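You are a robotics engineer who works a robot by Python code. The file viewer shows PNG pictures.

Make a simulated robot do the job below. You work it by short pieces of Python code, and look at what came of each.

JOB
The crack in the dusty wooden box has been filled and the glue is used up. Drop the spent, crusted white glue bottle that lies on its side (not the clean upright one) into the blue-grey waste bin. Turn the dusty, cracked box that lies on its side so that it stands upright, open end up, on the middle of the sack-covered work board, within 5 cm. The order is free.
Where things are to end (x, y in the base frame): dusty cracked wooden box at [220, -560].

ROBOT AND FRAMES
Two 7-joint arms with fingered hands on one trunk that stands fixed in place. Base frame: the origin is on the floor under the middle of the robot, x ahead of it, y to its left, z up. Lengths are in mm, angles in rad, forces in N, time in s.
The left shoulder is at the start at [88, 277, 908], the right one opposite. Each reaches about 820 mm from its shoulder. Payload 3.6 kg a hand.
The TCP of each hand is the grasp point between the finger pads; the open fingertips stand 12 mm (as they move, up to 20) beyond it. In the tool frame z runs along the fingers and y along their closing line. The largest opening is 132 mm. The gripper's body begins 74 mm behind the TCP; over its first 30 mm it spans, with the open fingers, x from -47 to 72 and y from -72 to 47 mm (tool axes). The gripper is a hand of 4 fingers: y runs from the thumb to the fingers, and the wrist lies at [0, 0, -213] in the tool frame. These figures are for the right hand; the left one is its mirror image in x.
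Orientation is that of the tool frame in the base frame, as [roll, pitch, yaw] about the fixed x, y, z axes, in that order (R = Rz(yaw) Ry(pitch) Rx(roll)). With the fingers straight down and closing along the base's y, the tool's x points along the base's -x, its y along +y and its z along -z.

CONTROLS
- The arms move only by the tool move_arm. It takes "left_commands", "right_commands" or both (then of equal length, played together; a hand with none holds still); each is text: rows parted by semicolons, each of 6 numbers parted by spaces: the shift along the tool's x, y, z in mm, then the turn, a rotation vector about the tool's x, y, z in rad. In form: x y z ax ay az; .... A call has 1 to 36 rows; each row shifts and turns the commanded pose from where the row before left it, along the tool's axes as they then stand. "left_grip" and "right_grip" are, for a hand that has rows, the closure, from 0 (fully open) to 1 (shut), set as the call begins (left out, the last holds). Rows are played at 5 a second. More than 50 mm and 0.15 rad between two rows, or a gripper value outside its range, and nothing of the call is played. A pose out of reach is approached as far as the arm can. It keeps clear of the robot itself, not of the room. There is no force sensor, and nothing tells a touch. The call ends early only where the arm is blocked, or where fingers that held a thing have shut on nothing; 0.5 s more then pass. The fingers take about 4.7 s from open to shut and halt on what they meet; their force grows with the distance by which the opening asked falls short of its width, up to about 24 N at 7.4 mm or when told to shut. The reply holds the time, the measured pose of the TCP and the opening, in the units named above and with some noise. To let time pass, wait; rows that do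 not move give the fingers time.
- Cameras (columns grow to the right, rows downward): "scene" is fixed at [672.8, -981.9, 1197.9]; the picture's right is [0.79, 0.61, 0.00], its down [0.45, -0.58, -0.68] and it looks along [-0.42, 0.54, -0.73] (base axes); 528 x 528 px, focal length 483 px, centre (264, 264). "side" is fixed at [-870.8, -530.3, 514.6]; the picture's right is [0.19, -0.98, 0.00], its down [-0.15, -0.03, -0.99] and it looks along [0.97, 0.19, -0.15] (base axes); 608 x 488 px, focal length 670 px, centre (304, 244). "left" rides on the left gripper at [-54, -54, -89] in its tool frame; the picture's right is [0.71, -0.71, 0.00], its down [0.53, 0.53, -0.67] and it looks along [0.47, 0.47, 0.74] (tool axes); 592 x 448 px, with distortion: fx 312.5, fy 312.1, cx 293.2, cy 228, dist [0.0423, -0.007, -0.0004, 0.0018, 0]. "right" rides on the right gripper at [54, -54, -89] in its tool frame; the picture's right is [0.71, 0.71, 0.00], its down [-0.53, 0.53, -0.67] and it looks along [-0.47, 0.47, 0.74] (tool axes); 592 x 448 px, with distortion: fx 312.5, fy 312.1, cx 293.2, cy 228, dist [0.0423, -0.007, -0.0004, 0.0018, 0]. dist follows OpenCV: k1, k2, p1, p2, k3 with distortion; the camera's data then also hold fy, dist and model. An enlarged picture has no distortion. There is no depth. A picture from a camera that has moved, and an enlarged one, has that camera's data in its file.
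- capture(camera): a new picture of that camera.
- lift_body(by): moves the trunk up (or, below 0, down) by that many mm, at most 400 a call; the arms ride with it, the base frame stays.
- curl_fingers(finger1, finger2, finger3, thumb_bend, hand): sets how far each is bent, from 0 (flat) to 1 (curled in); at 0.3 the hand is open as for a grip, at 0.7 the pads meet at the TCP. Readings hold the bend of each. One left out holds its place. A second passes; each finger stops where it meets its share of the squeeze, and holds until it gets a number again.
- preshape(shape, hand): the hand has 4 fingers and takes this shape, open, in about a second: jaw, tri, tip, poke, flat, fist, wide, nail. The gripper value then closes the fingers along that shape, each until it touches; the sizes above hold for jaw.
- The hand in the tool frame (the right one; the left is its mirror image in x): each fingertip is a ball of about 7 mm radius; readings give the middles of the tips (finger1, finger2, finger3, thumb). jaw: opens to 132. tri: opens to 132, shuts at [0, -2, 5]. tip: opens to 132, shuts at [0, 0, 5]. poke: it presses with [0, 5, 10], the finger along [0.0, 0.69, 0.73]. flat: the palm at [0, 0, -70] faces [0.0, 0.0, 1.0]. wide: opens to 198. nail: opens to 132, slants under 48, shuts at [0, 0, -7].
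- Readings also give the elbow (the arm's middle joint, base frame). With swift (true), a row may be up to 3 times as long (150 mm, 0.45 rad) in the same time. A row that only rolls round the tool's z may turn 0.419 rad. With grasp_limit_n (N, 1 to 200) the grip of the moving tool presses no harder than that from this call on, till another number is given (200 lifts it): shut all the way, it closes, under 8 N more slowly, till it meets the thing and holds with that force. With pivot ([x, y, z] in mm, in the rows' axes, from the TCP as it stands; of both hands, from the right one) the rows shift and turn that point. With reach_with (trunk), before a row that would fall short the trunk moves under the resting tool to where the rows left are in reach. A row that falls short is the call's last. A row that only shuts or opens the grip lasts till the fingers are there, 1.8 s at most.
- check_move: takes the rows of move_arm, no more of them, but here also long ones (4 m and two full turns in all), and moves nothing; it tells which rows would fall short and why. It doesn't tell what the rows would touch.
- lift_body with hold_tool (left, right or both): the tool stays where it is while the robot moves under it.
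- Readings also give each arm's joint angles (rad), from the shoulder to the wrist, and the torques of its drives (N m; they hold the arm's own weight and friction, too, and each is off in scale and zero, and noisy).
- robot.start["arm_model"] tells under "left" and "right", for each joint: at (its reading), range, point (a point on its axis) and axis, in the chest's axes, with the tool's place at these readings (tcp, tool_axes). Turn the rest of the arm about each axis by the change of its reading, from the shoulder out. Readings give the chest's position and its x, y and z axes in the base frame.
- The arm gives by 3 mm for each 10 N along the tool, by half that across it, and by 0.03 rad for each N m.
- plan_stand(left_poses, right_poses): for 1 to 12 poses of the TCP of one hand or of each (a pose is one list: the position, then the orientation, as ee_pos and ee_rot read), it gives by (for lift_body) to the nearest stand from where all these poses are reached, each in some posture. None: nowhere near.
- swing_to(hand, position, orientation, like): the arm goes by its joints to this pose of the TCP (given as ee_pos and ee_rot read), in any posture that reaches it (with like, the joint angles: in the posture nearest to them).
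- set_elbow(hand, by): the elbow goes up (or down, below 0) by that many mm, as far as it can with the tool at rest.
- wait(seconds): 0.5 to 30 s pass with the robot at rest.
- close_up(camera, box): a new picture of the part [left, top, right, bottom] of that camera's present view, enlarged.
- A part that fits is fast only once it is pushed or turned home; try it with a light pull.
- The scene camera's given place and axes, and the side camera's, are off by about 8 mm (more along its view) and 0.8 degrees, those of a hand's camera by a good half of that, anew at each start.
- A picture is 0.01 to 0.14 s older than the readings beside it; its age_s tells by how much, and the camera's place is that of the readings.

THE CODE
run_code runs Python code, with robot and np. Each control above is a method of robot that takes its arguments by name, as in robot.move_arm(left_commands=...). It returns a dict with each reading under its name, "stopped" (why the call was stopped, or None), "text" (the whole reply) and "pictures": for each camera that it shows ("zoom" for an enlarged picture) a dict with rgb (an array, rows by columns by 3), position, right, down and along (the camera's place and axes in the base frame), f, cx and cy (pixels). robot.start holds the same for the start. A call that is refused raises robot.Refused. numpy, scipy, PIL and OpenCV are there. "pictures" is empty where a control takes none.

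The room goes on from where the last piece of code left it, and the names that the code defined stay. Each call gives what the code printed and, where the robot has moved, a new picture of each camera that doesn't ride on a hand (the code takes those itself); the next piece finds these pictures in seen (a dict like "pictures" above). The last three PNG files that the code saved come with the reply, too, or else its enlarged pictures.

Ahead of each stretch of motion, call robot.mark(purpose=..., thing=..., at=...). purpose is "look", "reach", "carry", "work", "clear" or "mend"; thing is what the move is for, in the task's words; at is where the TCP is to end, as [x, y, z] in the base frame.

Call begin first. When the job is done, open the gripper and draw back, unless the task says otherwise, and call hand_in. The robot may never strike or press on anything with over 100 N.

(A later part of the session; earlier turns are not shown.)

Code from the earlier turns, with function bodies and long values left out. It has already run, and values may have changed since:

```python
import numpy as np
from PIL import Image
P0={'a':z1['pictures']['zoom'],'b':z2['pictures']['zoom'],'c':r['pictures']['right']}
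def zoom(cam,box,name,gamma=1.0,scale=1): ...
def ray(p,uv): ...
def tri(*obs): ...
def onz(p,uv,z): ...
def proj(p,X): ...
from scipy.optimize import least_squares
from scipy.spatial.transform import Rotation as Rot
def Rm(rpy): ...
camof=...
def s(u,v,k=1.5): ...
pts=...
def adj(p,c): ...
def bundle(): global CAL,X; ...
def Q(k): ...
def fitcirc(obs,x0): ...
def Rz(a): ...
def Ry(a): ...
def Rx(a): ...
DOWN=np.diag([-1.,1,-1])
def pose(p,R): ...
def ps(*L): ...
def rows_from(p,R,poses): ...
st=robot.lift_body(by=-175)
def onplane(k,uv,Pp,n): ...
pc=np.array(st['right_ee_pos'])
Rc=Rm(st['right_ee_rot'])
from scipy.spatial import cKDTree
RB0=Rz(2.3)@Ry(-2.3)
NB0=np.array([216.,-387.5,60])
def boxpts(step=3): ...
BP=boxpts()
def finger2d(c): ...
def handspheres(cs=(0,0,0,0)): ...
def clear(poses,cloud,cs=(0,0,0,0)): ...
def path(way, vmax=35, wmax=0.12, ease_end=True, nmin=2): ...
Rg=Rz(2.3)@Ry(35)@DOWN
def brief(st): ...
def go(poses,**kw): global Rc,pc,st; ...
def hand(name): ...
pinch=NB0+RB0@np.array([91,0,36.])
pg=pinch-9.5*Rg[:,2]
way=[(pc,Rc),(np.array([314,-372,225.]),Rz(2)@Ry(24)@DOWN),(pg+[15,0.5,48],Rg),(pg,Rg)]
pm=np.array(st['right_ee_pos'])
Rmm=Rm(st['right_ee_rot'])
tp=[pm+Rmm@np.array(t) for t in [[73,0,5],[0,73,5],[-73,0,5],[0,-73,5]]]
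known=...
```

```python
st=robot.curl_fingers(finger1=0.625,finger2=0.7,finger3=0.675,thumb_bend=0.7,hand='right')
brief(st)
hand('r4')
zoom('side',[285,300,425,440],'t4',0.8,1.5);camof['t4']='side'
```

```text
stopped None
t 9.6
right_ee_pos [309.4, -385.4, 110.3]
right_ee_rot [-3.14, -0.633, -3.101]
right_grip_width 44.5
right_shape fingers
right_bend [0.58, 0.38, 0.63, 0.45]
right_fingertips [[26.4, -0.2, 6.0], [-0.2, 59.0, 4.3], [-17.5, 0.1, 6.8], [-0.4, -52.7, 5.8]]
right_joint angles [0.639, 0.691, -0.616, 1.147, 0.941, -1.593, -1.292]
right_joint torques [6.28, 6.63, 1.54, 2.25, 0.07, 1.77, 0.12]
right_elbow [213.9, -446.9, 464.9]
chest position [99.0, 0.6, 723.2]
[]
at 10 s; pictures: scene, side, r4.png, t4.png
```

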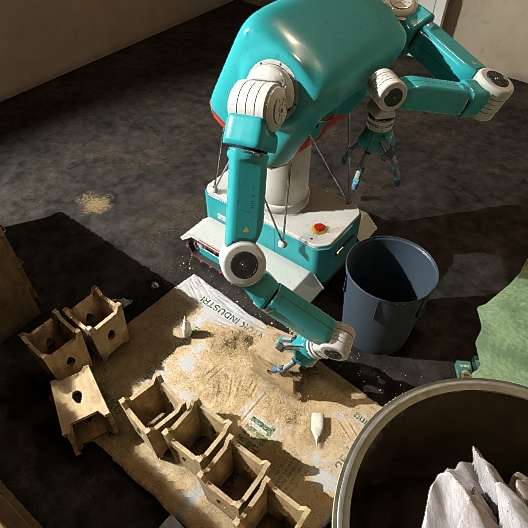

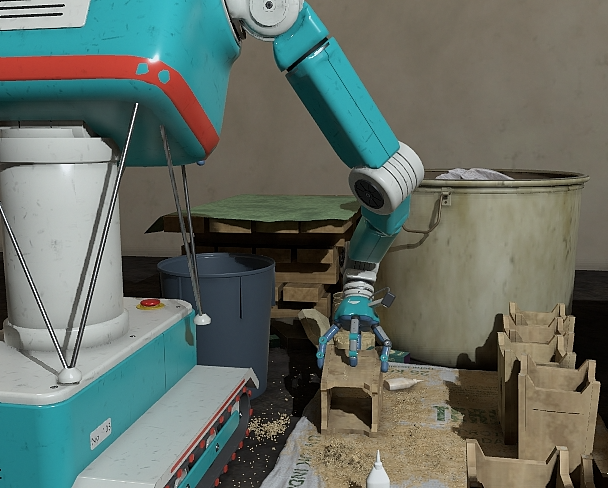

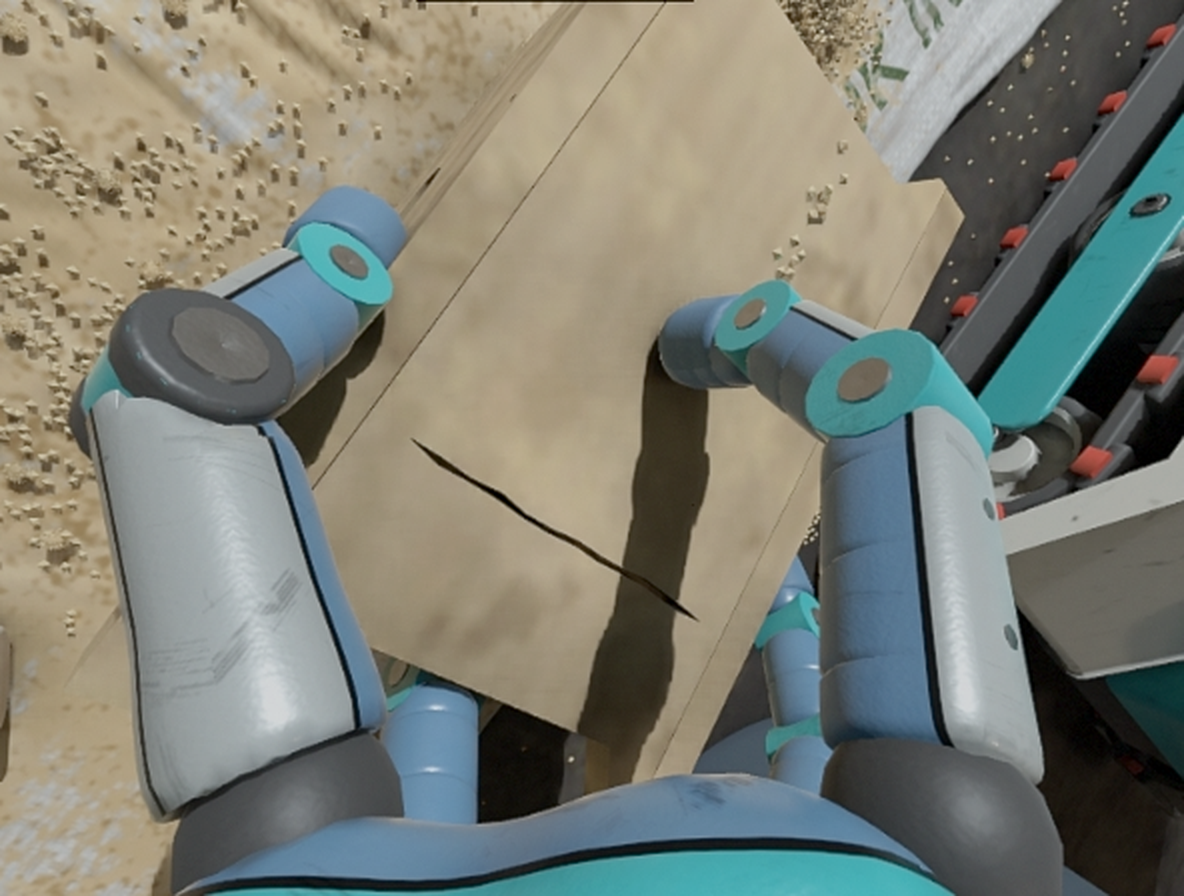

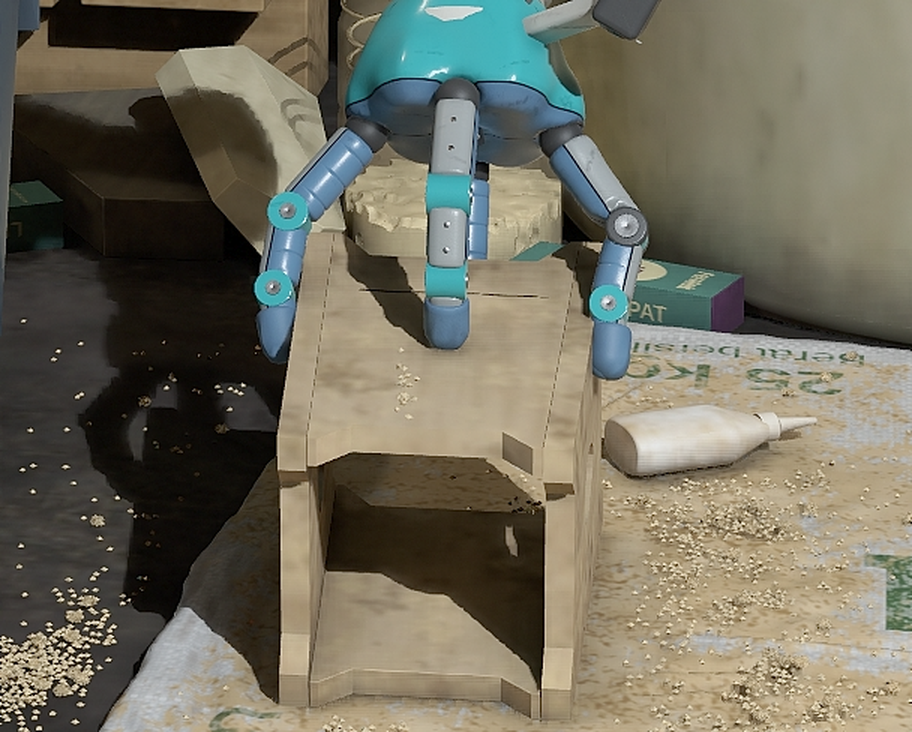

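```python
robot.mark(purpose='carry',thing='dusty cracked wooden box',at=[176,-550,105])
way=[(pc,Rc),(pc+[-2,-1,30],Rz(2.3)@Ry(34)@DOWN),(np.array([298,-398,172.]),Rz(2.3)@Ry(24)@DOWN)]
PA=path(way,vmax=14,wmax=0.06);print(len(PA))
go(PA)
hand('r5')
zoom('scene',[220,260,370,410],'s5',0.8,1.5);camof['s5']='scene'
zoom('side',[275,280,435,440],'t5',0.8,1.5);camof['t5']='side'
```

```text
8
stopped None
t 11.6
right_ee_pos [299.4, -399.1, 171.6]
right_ee_rot [-3.138, -0.418, -3.106]
right_grip_width 37.8
right_shape fingers
right_bend [0.59, 0.35, 0.66, 0.49]
right_fingertips [[23.2, 0.4, 6.8], [0.6, 64.9, 4.8], [-12.1, 0.1, 5.0], [0.1, -47.2, 7.1]]
right_joint angles [0.396, 0.904, -0.485, 1.672, 0.927, -1.548, -1.112]
right_joint torques [4.39, 12.42, 3.14, 3.66, 0.05, -0.37, 0.08]
right_elbow [152.0, -510.4, 501.4]
chest position [99.2, 0.3, 723.2]
["right joints allow a turn about the tool's z of: [5.236, -2.094]"]
err [ 1.4 -1.1 -0.4] [-0.003 -0.001 -0.003]
at 12 s; pictures: scene, side, r5.png, s5.png, t5.png
```

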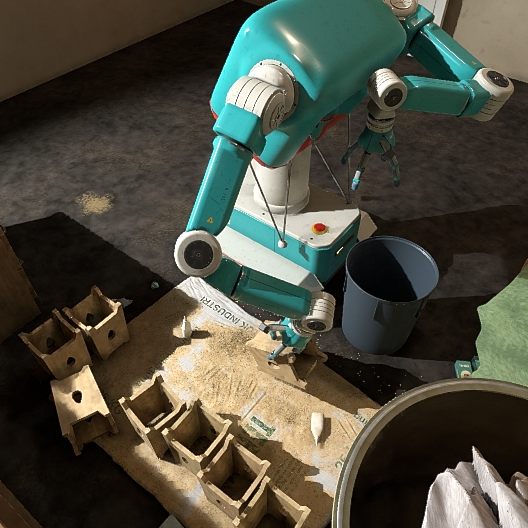

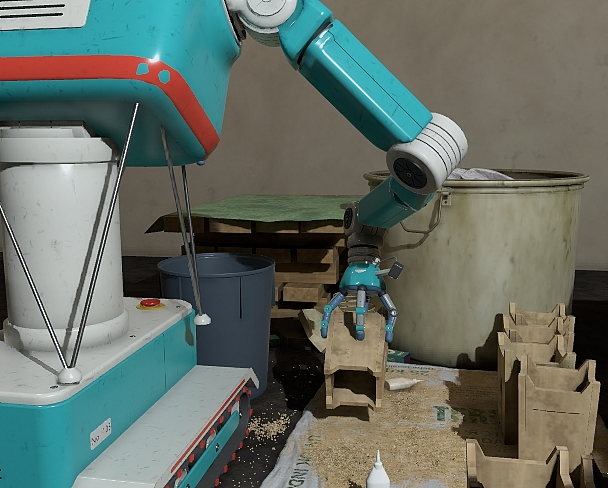

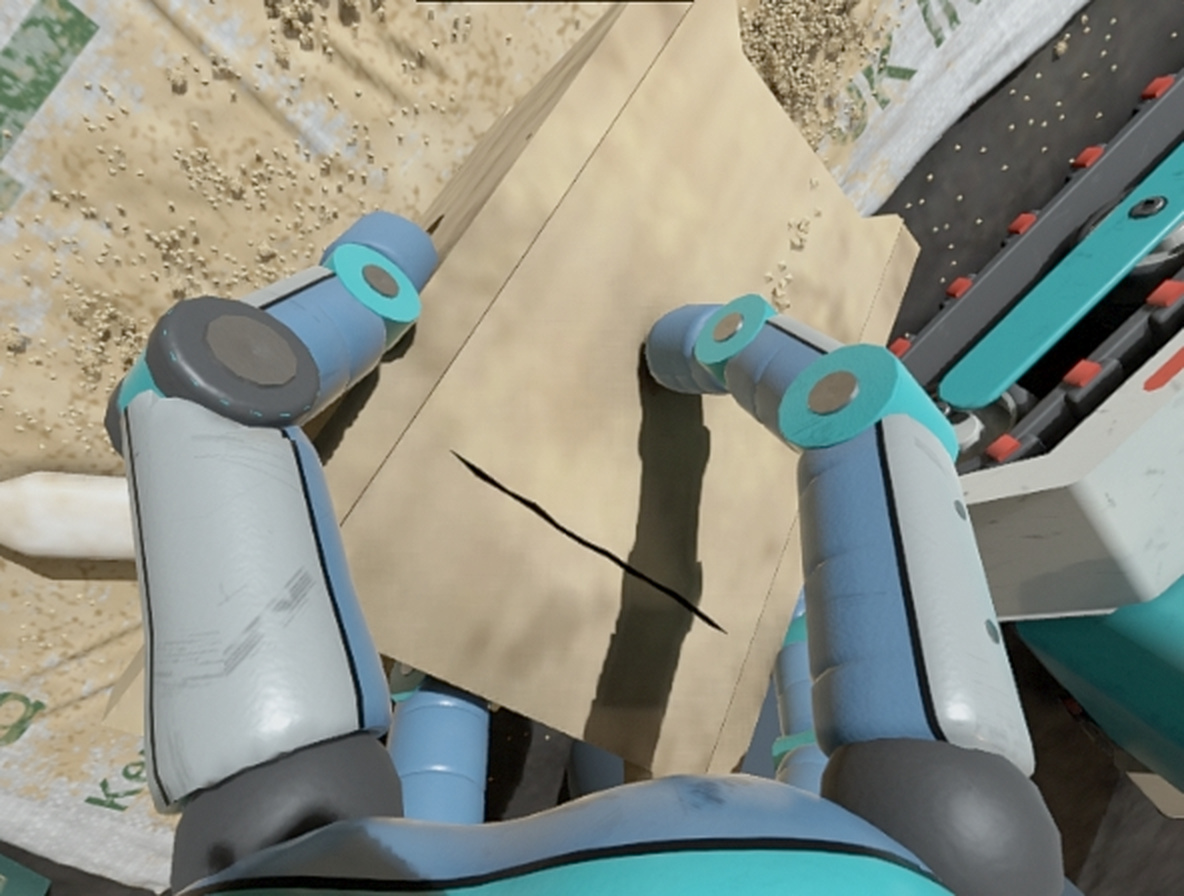

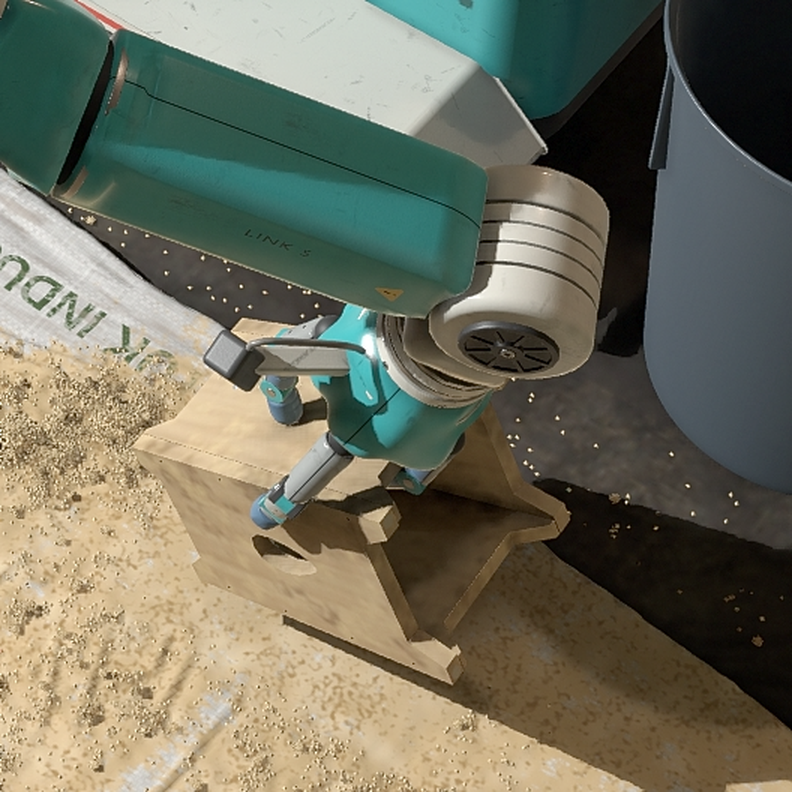

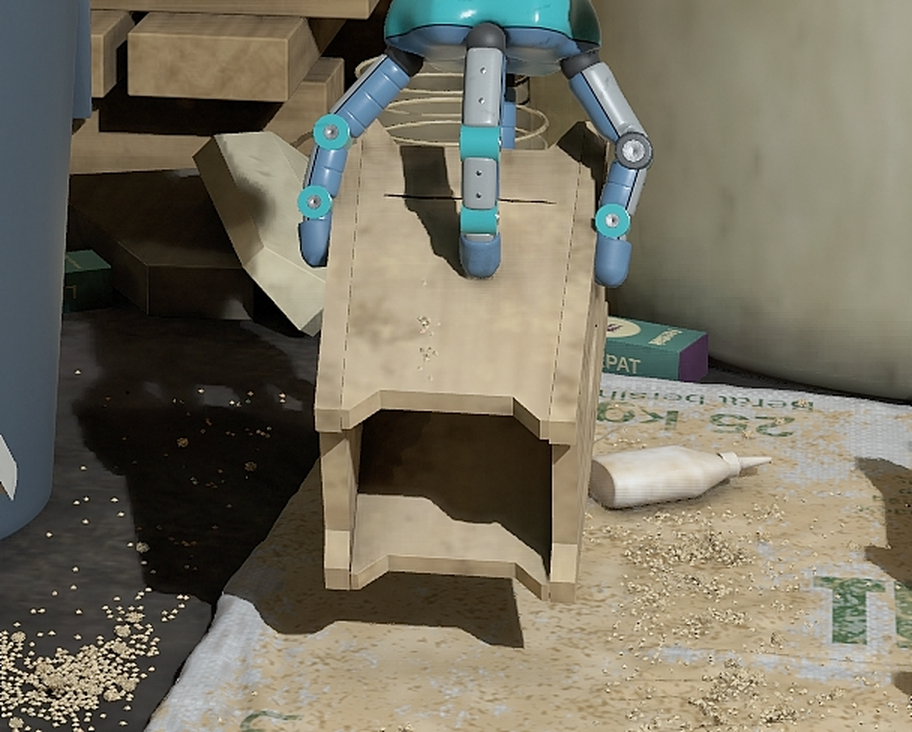

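```python
# box frame from the refined corners
tn=(X['T-x+y']+X['T-x-y'])/2;tw=(X['T+x+y']+X['T+x-y'])/2
yaw=np.degrees(np.arctan2(*(tw-tn)[[1,0]]));RB0=Rz(yaw)@Ry(-2.3);NB0=tn-RB0@[0,0,48]
M={n:RB0.T@(X[n]-NB0) for n in ['cr1','cr2']}
print(yaw,{n:(RB0.T@(X[n]-NB0)).round(1) for n in ['cr1','cr2','T+x+y','T+x-y','T-x+y','T-x-y','B-x-y']})
for t_,w in (('T',1),('B',-1)):
    for y_,v in (('+y',1),('-y',-1)):
        M[t_+'-x'+y_]=np.array([0,47.3*v,48*w]);M[t_+'+x'+y_]=np.array([165,54.6*v,54.7*w])
def fitbox(obs,N_,R_):
    def res(x):
        R=Rot.from_rotvec(x[3:]).as_matrix()@R_;r=[]
        for n,k,uv in obs:
            q=Q(k);o,d=ray(q,uv);Xp=x[:3]+R@M[n];v=(Xp-o)-d*((Xp-o)@d);r+=[v@q['right'],v@q['down']]
        return r
    so=least_squares(res,np.r_[N_,0,0,0],loss='soft_l1');print('res',np.round(so.fun,1))
    return so.x[:3],Rot.from_rotvec(so.x[3:]).as_matrix()@R_
obs=[('T-x+y','t5',s(314,407)),('T-x-y','t5',s(575,423)),('B-x+y','t5',s(325,589)),('B-x-y','t5',s(575,602)),('cr1','t5',s(385,195)),('cr2','t5',s(557,204)),
('T-x-y','s5',s(134,443)),('T-x+y','s5',s(241,319)),('B+x-y','s5',s(452,685)),('B+x+y','s5',s(571,514)),('T+x-y','s5',s(380,521)),
('cr1','r5',s(727,633,2)),('cr2','r5',s(451,450,2)),('T-x+y','r5',s(919,248,2)),('T+x-y','r5',s(103,721,2))]
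NB,RB=fitbox(obs,NB0+[0,0,30],Ry(-20)@RB0)
print(NB.round(1),Rot.from_matrix(RB).as_euler('xyz',degrees=True).round(1))
pm=np.array(st['right_ee_pos']);Rmm=Rm(st['right_ee_rot'])
Nh=Rmm.T@(NB-pm);Rh=Rmm.T@RB
print('tips in box',[(Rh.T@(np.array(t)-Nh)).round(1) for t in st['right_fingertips']])
```

```text
2.4135218174577573 {'cr1': array([116.6,  35. ,  53.1]), 'cr2': array([115.4, -35.3,  53. ]), 'T+x+y': array([165.6,  54.6,  54.1]), 'T+x-y': array([164.4, -54.6,  54.7]), 'T-x+y': array([ 0.2, 46.4, 47.5]), 'T-x-y': array([ -0.2, -46.4,  48.5]), 'B-x-y': array([  0.6, -48.1, -48.4])}
res [ 0.2  0.3 -1.2 -0.6  0.8 -0.4 -1.   0.3 -2.9 -0.7 -1.1 -0.5 -0.5  1.1
  0.8 -0.2  0.8 -0.6 -0.5  2.7  0.2  0.3  0.1 -0.3 -0.3 -1.3  0.3 -2.2
 -1.3 -0.3]
[ 228.8 -393.8   90.6] [  0.1 -25.1   2.4]
tips in box [array([77.7, -7.6, 56.5]), array([94.3, 56.7, 40.3]), array([102.2,  -8.2,  31. ]), array([ 92.5, -55.4,  39.2])]
at 12 s; pictures: none, as the robot has not moved
```

```python
def standing(c,yaw): return BP@(Rz(yaw)@Ry(-90)).T+np.array([c[0],c[1],11.5])
rowc=[]
for uvs in [[(447,322),(338,399),(530,405),(420,492)],[(565,395),(470,497),(668,468),(572,580)],[(672,512),(578,628),(785,592),(690,718)]]:
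    cs_=np.array([onz(Q('f'),s(*uv),176.5) for uv in uvs]);d=(cs_[2]+cs_[3]-cs_[0]-cs_[1]);rowc.append((cs_.mean(0)[:2],np.degrees(np.arctan2(d[1],d[0]))))
print(rowc)
upb=np.array([[1+r_*np.cos(a_),-454+r_*np.sin(a_),z_] for a_ in np.linspace(0,6.28,12) for r_,z_ in [(18,15),(18,35),(18,55),(6,75),(2,98)]])
OBS=np.vstack([standing(*r_) for r_ in rowc]+[upb]);TO=cKDTree(OBS)
def handfor(Nb,Rb_):
    R=Rb_@Rh.T;return (np.array(Nb,float)-R@Nh,R)
RBf=Rz(0)@Ry(-90)
hov=handfor([220,-549,27],RBf);fin=handfor([220,-549,11.5],RBf)
print(hov[0],Rot.from_matrix(hov[1]@DOWN.T).as_euler('xyz',degrees=True))
mid=(np.array([235,-492,170.]),Rz(1)@Ry(-14)@DOWN)
PA=path([(pc,Rc),mid,hov],vmax=20,wmax=0.085)
for (p,R),c in zip(PA,clear(PA,OBS,(0.7,0.1,0.8,0.2))):
    B=(BP@Rh.T+Nh)@R.T+p
    print(p.round(0),c,'box low',B[:,2].min().round(0),'box clear',TO.query(B)[0].min().round(0))
print(clear([fin],OBS))
print(robot.check_move(right_commands=rows_from(pc,Rc,PA+[fin]))['text'])
```

```text
[(array([ 156.5  , -711.125]), np.float64(-6.590498019351622)), (array([ 280.025, -695.025]), np.float64(1.4183525465746336)), (array([ 402.7  , -714.275]), np.float64(2.0873718830231915))]
[ 176.56812468 -557.17672489  125.06886965] [  0.25951136 -40.90418428  -0.55187138]
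[ 295. -403.  172.] (170, 'th') box low 46.0 box clear 192.0
[ 290. -412.  172.] (161, 'th') box low 43.0 box clear 183.0
[ 283. -424.  172.] (150, 'th') box low 40.0 box clear 171.0
[ 276. -435.  172.] (138, 'th') box low 38.0 box clear 160.0
[ 268. -447.  171.] (127, 'th') box low 37.0 box clear 148.0
[ 260. -458.  171.] (116, 'th') box low 37.0 box clear 137.0
[ 252. -470.  171.] (104, 'th') box low 38.0 box clear 125.0
[ 243. -481.  170.] (93, 'th') box low 39.0 box clear 114.0
[ 235. -493.  170.] (81, 'th') box low 41.0 box clear 102.0
[ 225. -504.  167.] (70, 'th') box low 42.0 box clear 91.0
[ 216. -515.  162.] (60, 'th') box low 41.0 box clear 79.0
[ 206. -527.  154.] (50, 'cam') box low 38.0 box clear 69.0
[ 195. -538.  144.] (36, 'cam') box low 34.0 box clear 58.0
[ 186. -548.  134.] (31, 'cam') box low 30.0 box clear 48.0
[ 180. -554.  128.] (32, 'cam') box low 28.0 box clear 42.0
[ 177. -557.  125.] (33, 'cam') box low 27.0 box clear 38.0
[(24, 'th')]
every row is in reach
right fingertips at the last pose, as now bent (base frame): [[164.0, -557.0, 89.0], [179.0, -492.0, 107.0], [189.0, -557.0, 114.0], [181.0, -604.0, 104.0]]
at 12 s; pictures: scene, side
```

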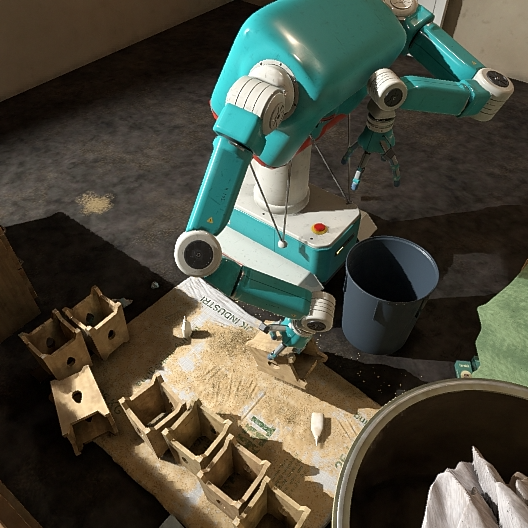

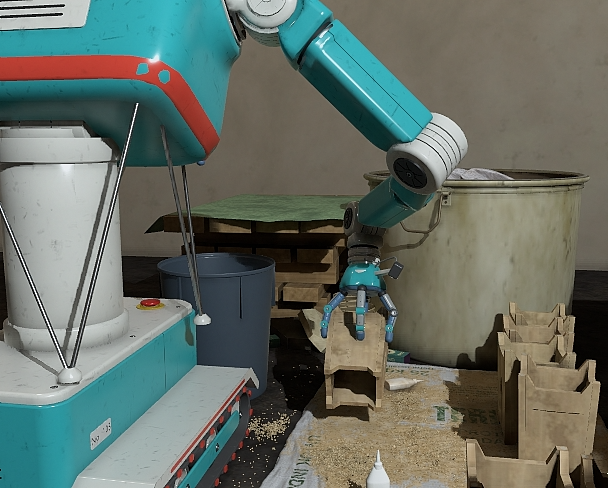

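```python
robot.mark(purpose='carry',thing='dusty cracked wooden box',at=[float(v) for v in fin[0].round()])
go(PA)
hand('r6')
zoom('scene',[140,270,300,430],'s6',0.8,1.5);camof['s6']='scene'
zoom('side',[365,295,535,465],'t6',0.8,1.5);camof['t6']='side'
```

```text
stopped None
t 15.4
right_ee_pos [175.6, -558.3, 124.0]
right_ee_rot [3.138, 0.717, 3.137]
right_grip_width 37.8
right_shape fingers
right_bend [0.59, 0.35, 0.66, 0.5]
right_fingertips [[23.2, 0.4, 6.8], [0.6, 64.9, 4.8], [-12.1, 0.1, 5.0], [0.1, -47.2, 7.1]]
right_joint angles [-0.332, 0.813, -0.267, 1.274, 0.478, 0.374, -1.23]
right_joint torques [-9.1, 11.4, 1.8, 1.22, 0.12, 0.82, -0.01]
right_elbow [-45.9, -502.6, 561.5]
chest position [99.0, 0.3, 723.2]
["right joints allow a turn about the tool's z of: [4.712, -2.793]"]
err [-1.  -1.1 -1.1] [-0.001 -0.003  0.004]
at 15 s; pictures: scene, side, r6.png, s6.png, t6.png
```

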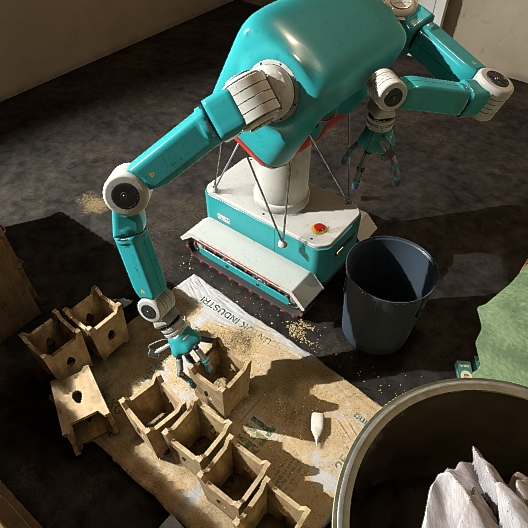

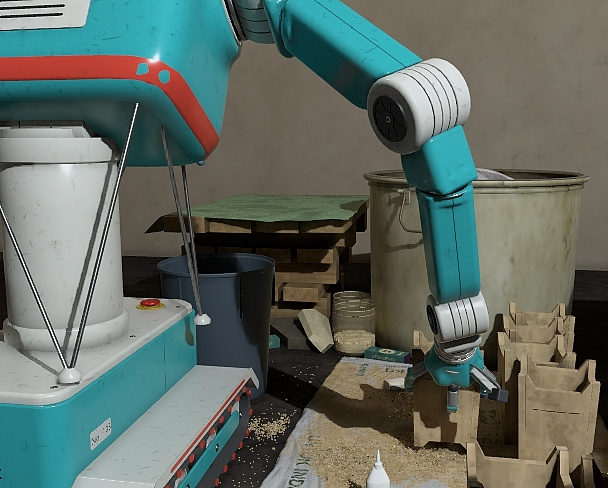

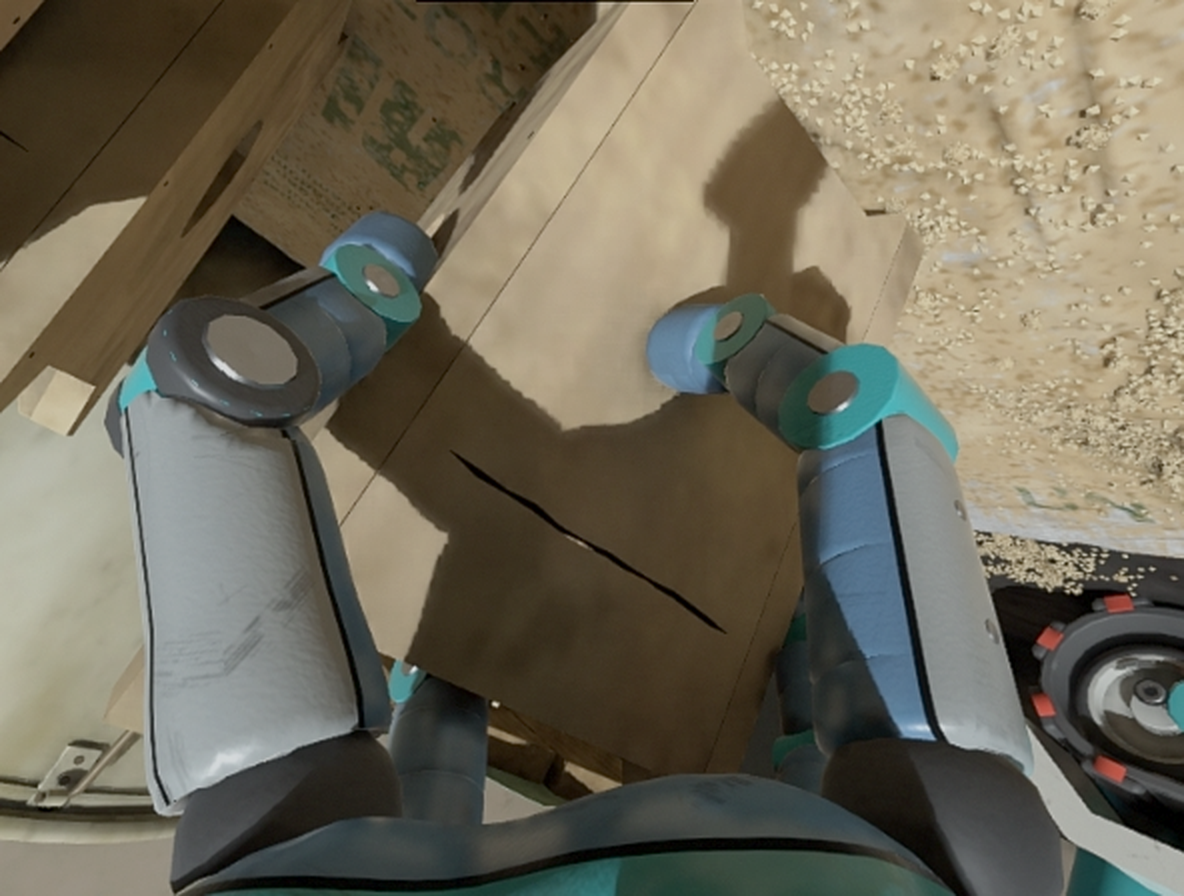

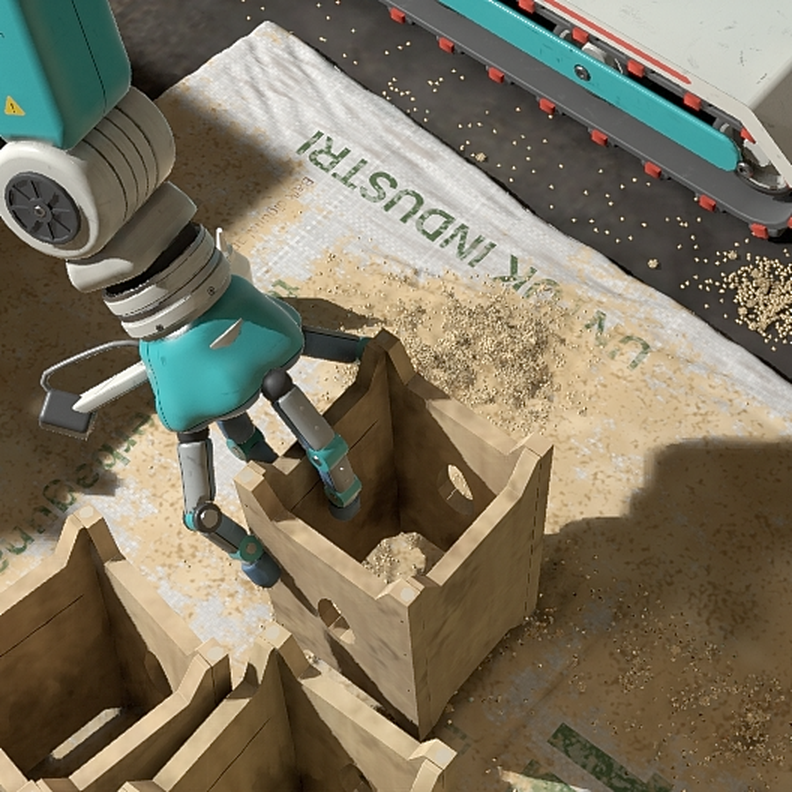

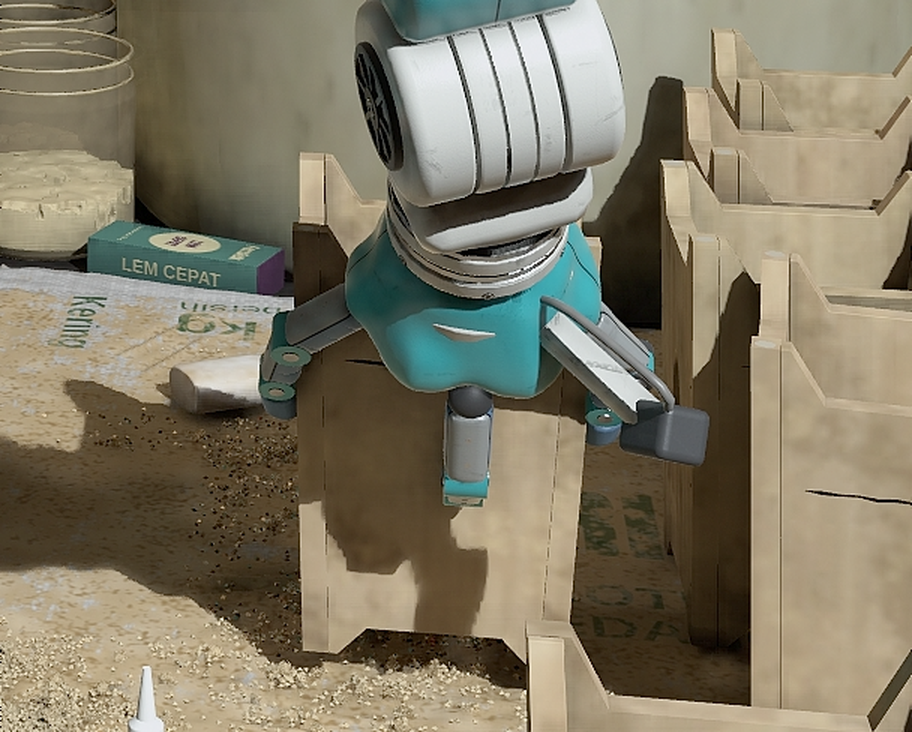

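```python
pm=np.array(st['right_ee_pos']);Rmm=Rm(st['right_ee_rot'])
obs=[('T-x+y','t6',s(302,650)),('T+x+y','t6',s(292,225)),('B+x+y','t6',s(299,153)),('T+x-y','t6',s(603,240)),('cr1','t6',s(343,360)),
('T+x-y','s6',s(234,478)),('T+x+y','s6',s(384,329)),('B+x+y','s6',s(554,446)),('B+x-y','s6',s(407,608)),('B-x-y','s6',s(422,740)),('B-x+y','s6',s(535,612)),
('cr1','r6',s(727,633,2)),('cr2','r6',s(451,450,2)),('T-x+y','r6',s(921,248,2)),('T+x-y','r6',s(103,721,2))]
NB,RB=fitbox(obs,pm+Rmm@Nh,Rmm@Rh)
print(NB.round(1),RB.round(3),(pm+Rmm@Nh).round(1))
print([ (NB+RB@M[n]).round(1) for n in ['T-x+y','T-x-y','B-x+y','B-x-y']])
cloud=np.vstack([OBS,standing(NB[:2],0)])
f0=pm+[0,0,11.5-NB[2]]
for dv in ([0,0,0],[-5,0,15],[-10,0,30],[-15,0,45],[-20,0,60],[-22,0,80],[-20,0,100],[-10,0,120],[0,0,140],[30,10,150]):
    print(dv,clear([(f0+dv,Rmm)],cloud),clear([(f0+dv+[0,8,0],Rmm)],cloud))
```

```text
res [ 0.3 -0.  -0.   1.5  1.4 -0.4 -1.3  2.3  0.1 -0.7  0.5  0.3  0.5 -0.1
  0.1 -0.2  0.1 -0.3 -0.4  0.8  0.5 -1.4 -0.5  0.6 -0.2  0.   0.9 -1.
 -0.7  0.3]
[ 218.6 -549.5   26.3] [[ 0.018 -0.002 -1.   ]
 [ 0.001  1.    -0.002]
 [ 1.    -0.001  0.018]] [ 219.3 -550.    26.1]
[array([ 170.5, -502.3,   27.1]), array([ 170.7, -596.9,   27.2]), array([ 266.5, -502.1,   25.4]), array([ 266.7, -596.7,   25.5])]
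[0, 0, 0] [(-2, 'f2')] [(5, 'f2')]
[-5, 0, 15] [(1, 'f2')] [(8, 'f2')]
[-10, 0, 30] [(2, 'f2')] [(9, 'f2')]
[-15, 0, 45] [(2, 'f2')] [(10, 'f2')]
[-20, 0, 60] [(4, 'f2')] [(11, 'f2')]
[-22, 0, 80] [(8, 'f2')] [(14, 'f2')]
[-20, 0, 100] [(23, 'f2')] [(26, 'f2')]
[-10, 0, 120] [(42, 'f2')] [(44, 'f2')]
[0, 0, 140] [(50, 'f1')] [(51, 'f1')]
[30, 10, 150] [(46, 'f1')] [(40, 'f1')]
at 15 s; pictures: none, as the robot has not moved
```

```python
Rf=Ry(-0.7)@Rc
pf=pc+np.array([0,-1,-15.8])
go([(pc+(pf-pc)*k,Rot.from_rotvec(Rot.from_matrix(Rf@Rc.T).as_rotvec()*min(1,k*1.5)).as_matrix()@Rc) for k in (0.25,0.55,0.78,0.92,1.0)])
hand('r7')
zoom('scene',[140,270,300,430],'s7',0.8,1.5);camof['s7']='scene'
zoom('side',[365,295,535,465],'t7',0.8,1.5);camof['t7']='side'
```

```text
stopped None
t 16.7
right_ee_pos [176.4, -557.0, 110.7]
right_ee_rot [3.133, 0.73, 3.133]
right_grip_width 37.8
right_shape fingers
right_bend [0.59, 0.35, 0.66, 0.5]
right_fingertips [[23.2, 0.4, 6.8], [0.6, 64.9, 4.8], [-12.1, 0.1, 5.0], [0.1, -47.2, 7.1]]
right_joint angles [-0.274, 0.791, -0.305, 1.176, 0.461, 0.429, -1.211]
right_joint torques [-7.88, 10.65, 1.47, 0.41, 0.06, 0.75, 0.04]
right_elbow [-34.6, -499.9, 546.7]
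chest position [99.0, 0.3, 723.2]
["right joints allow a turn about the tool's z of: [4.538, -2.793]"]
err [-0.2  1.2  1.4] [ 0.003 -0.004  0.004]
at 18 s; pictures: scene, side, r7.png, s7.png, t7.png
```

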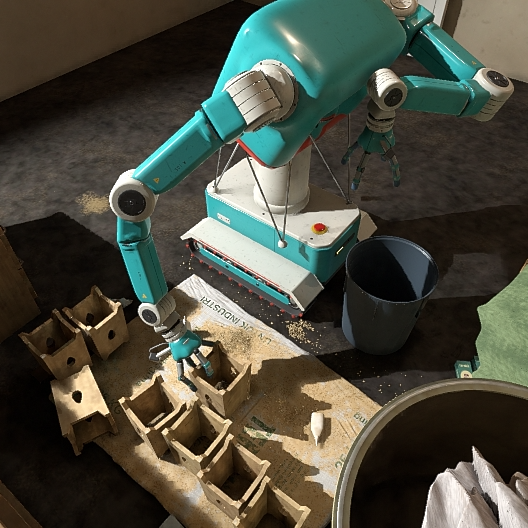

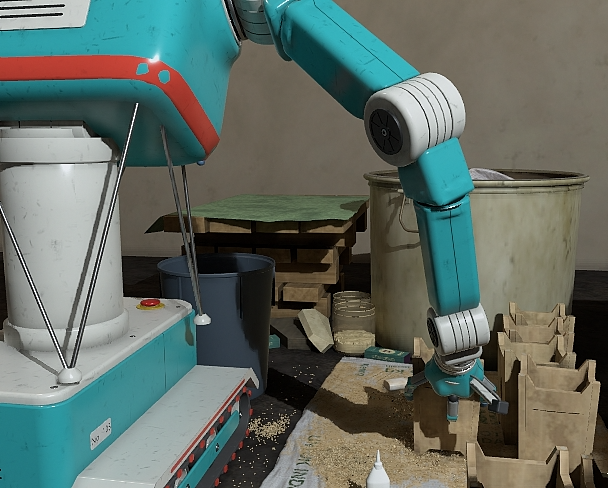

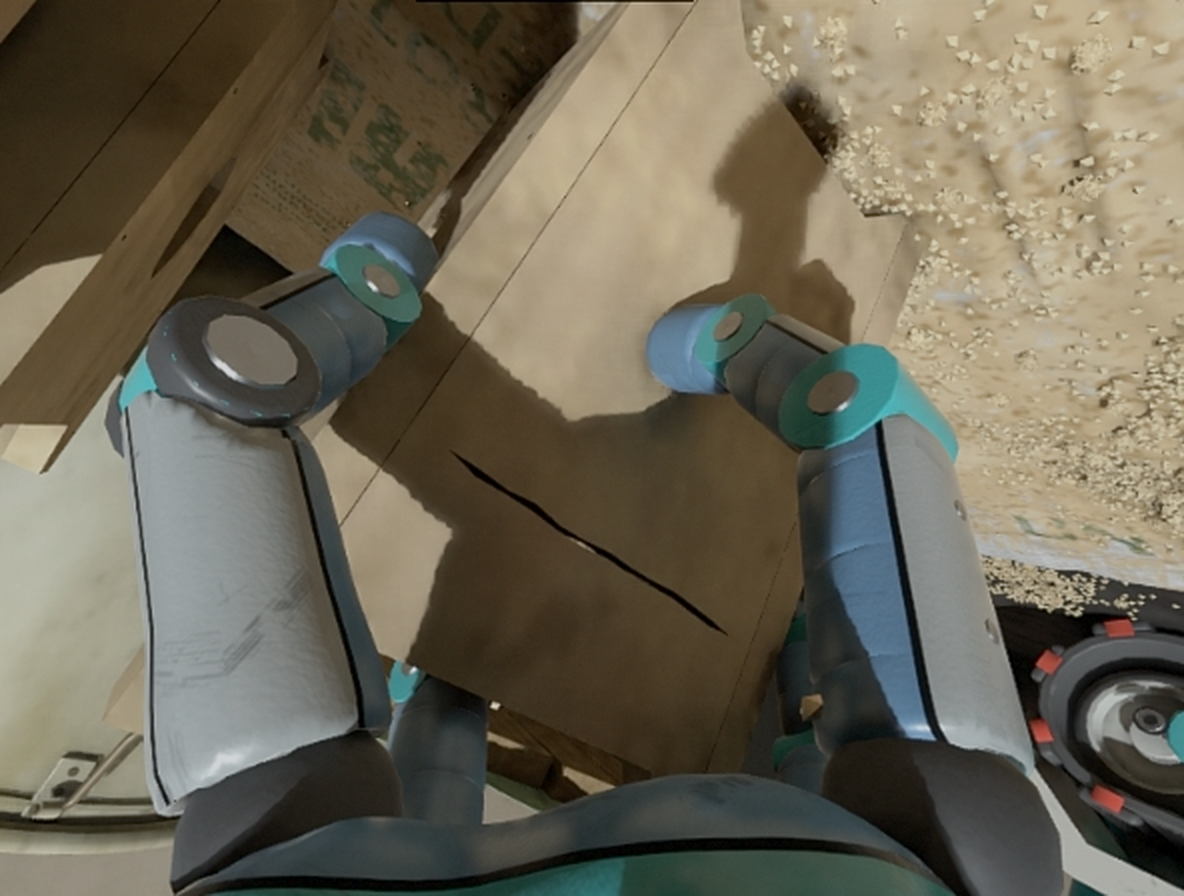

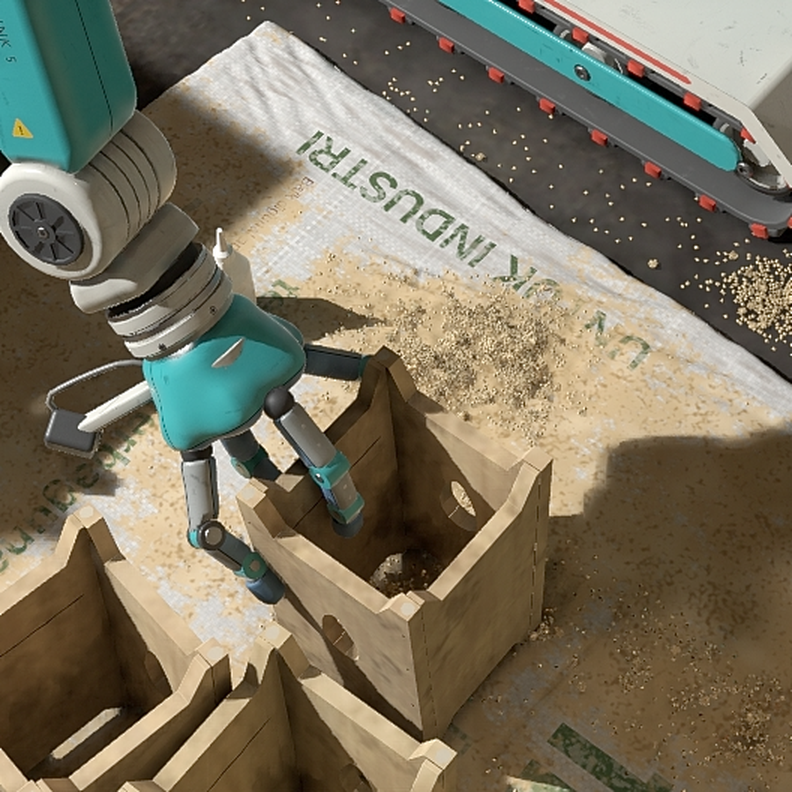

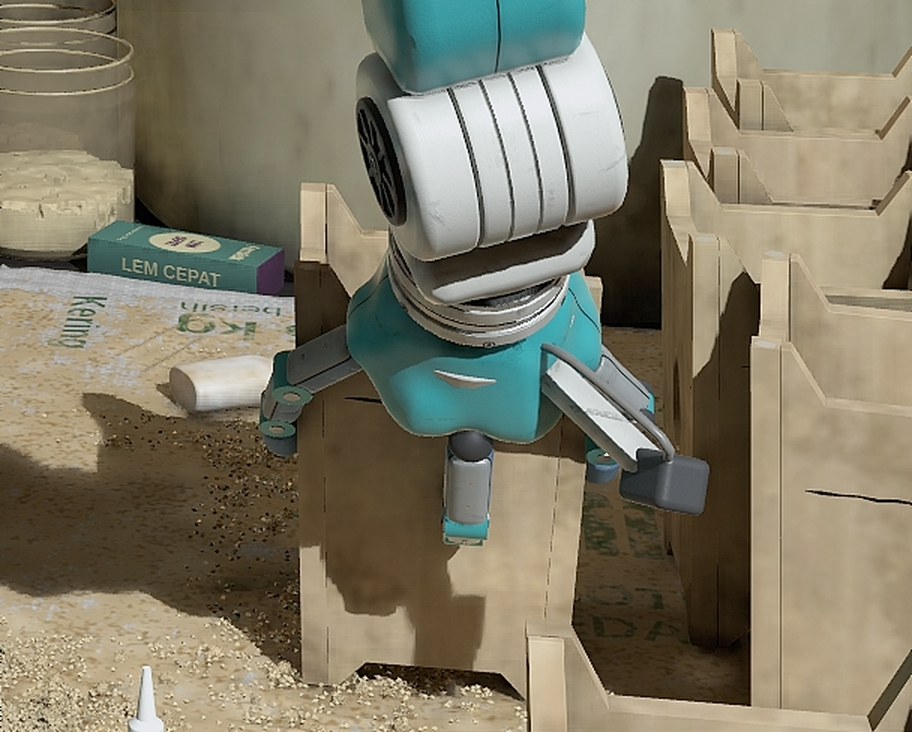

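```python
robot.mark(purpose='clear',thing='dusty cracked wooden box',at=[172,-540,225])
st=robot.preshape(shape='tip',hand='right');brief(st)
hand('r8')
zoom('scene',[140,270,300,430],'s8',0.8,1.5);camof['s8']='scene'
zoom('side',[365,295,535,465],'t8',0.8,1.5);camof['t8']='side'
```

```text
stopped None
t 18.8
right_ee_pos [176.1, -557.0, 110.7]
right_ee_rot [3.137, 0.733, 3.131]
right_grip_width 126.3
right_shape tip
right_bend [0.08, 0.31, 0.13, 0.32]
right_fingertips [[93.8, 0.3, -7.3], [0.1, 72.0, 6.2], [-89.3, -0.1, -3.6], [-0.6, -70.7, 5.6]]
right_joint angles [-0.274, 0.789, -0.304, 1.176, 0.461, 0.431, -1.213]
right_joint torques [-7.9, 10.16, 1.43, 0.34, 0.08, 0.55, -0.01]
right_elbow [-34.6, -499.9, 546.7]
chest position [99.0, 0.4, 723.2]
[]
at 20 s; pictures: scene, side, r8.png, s8.png, t8.png
```

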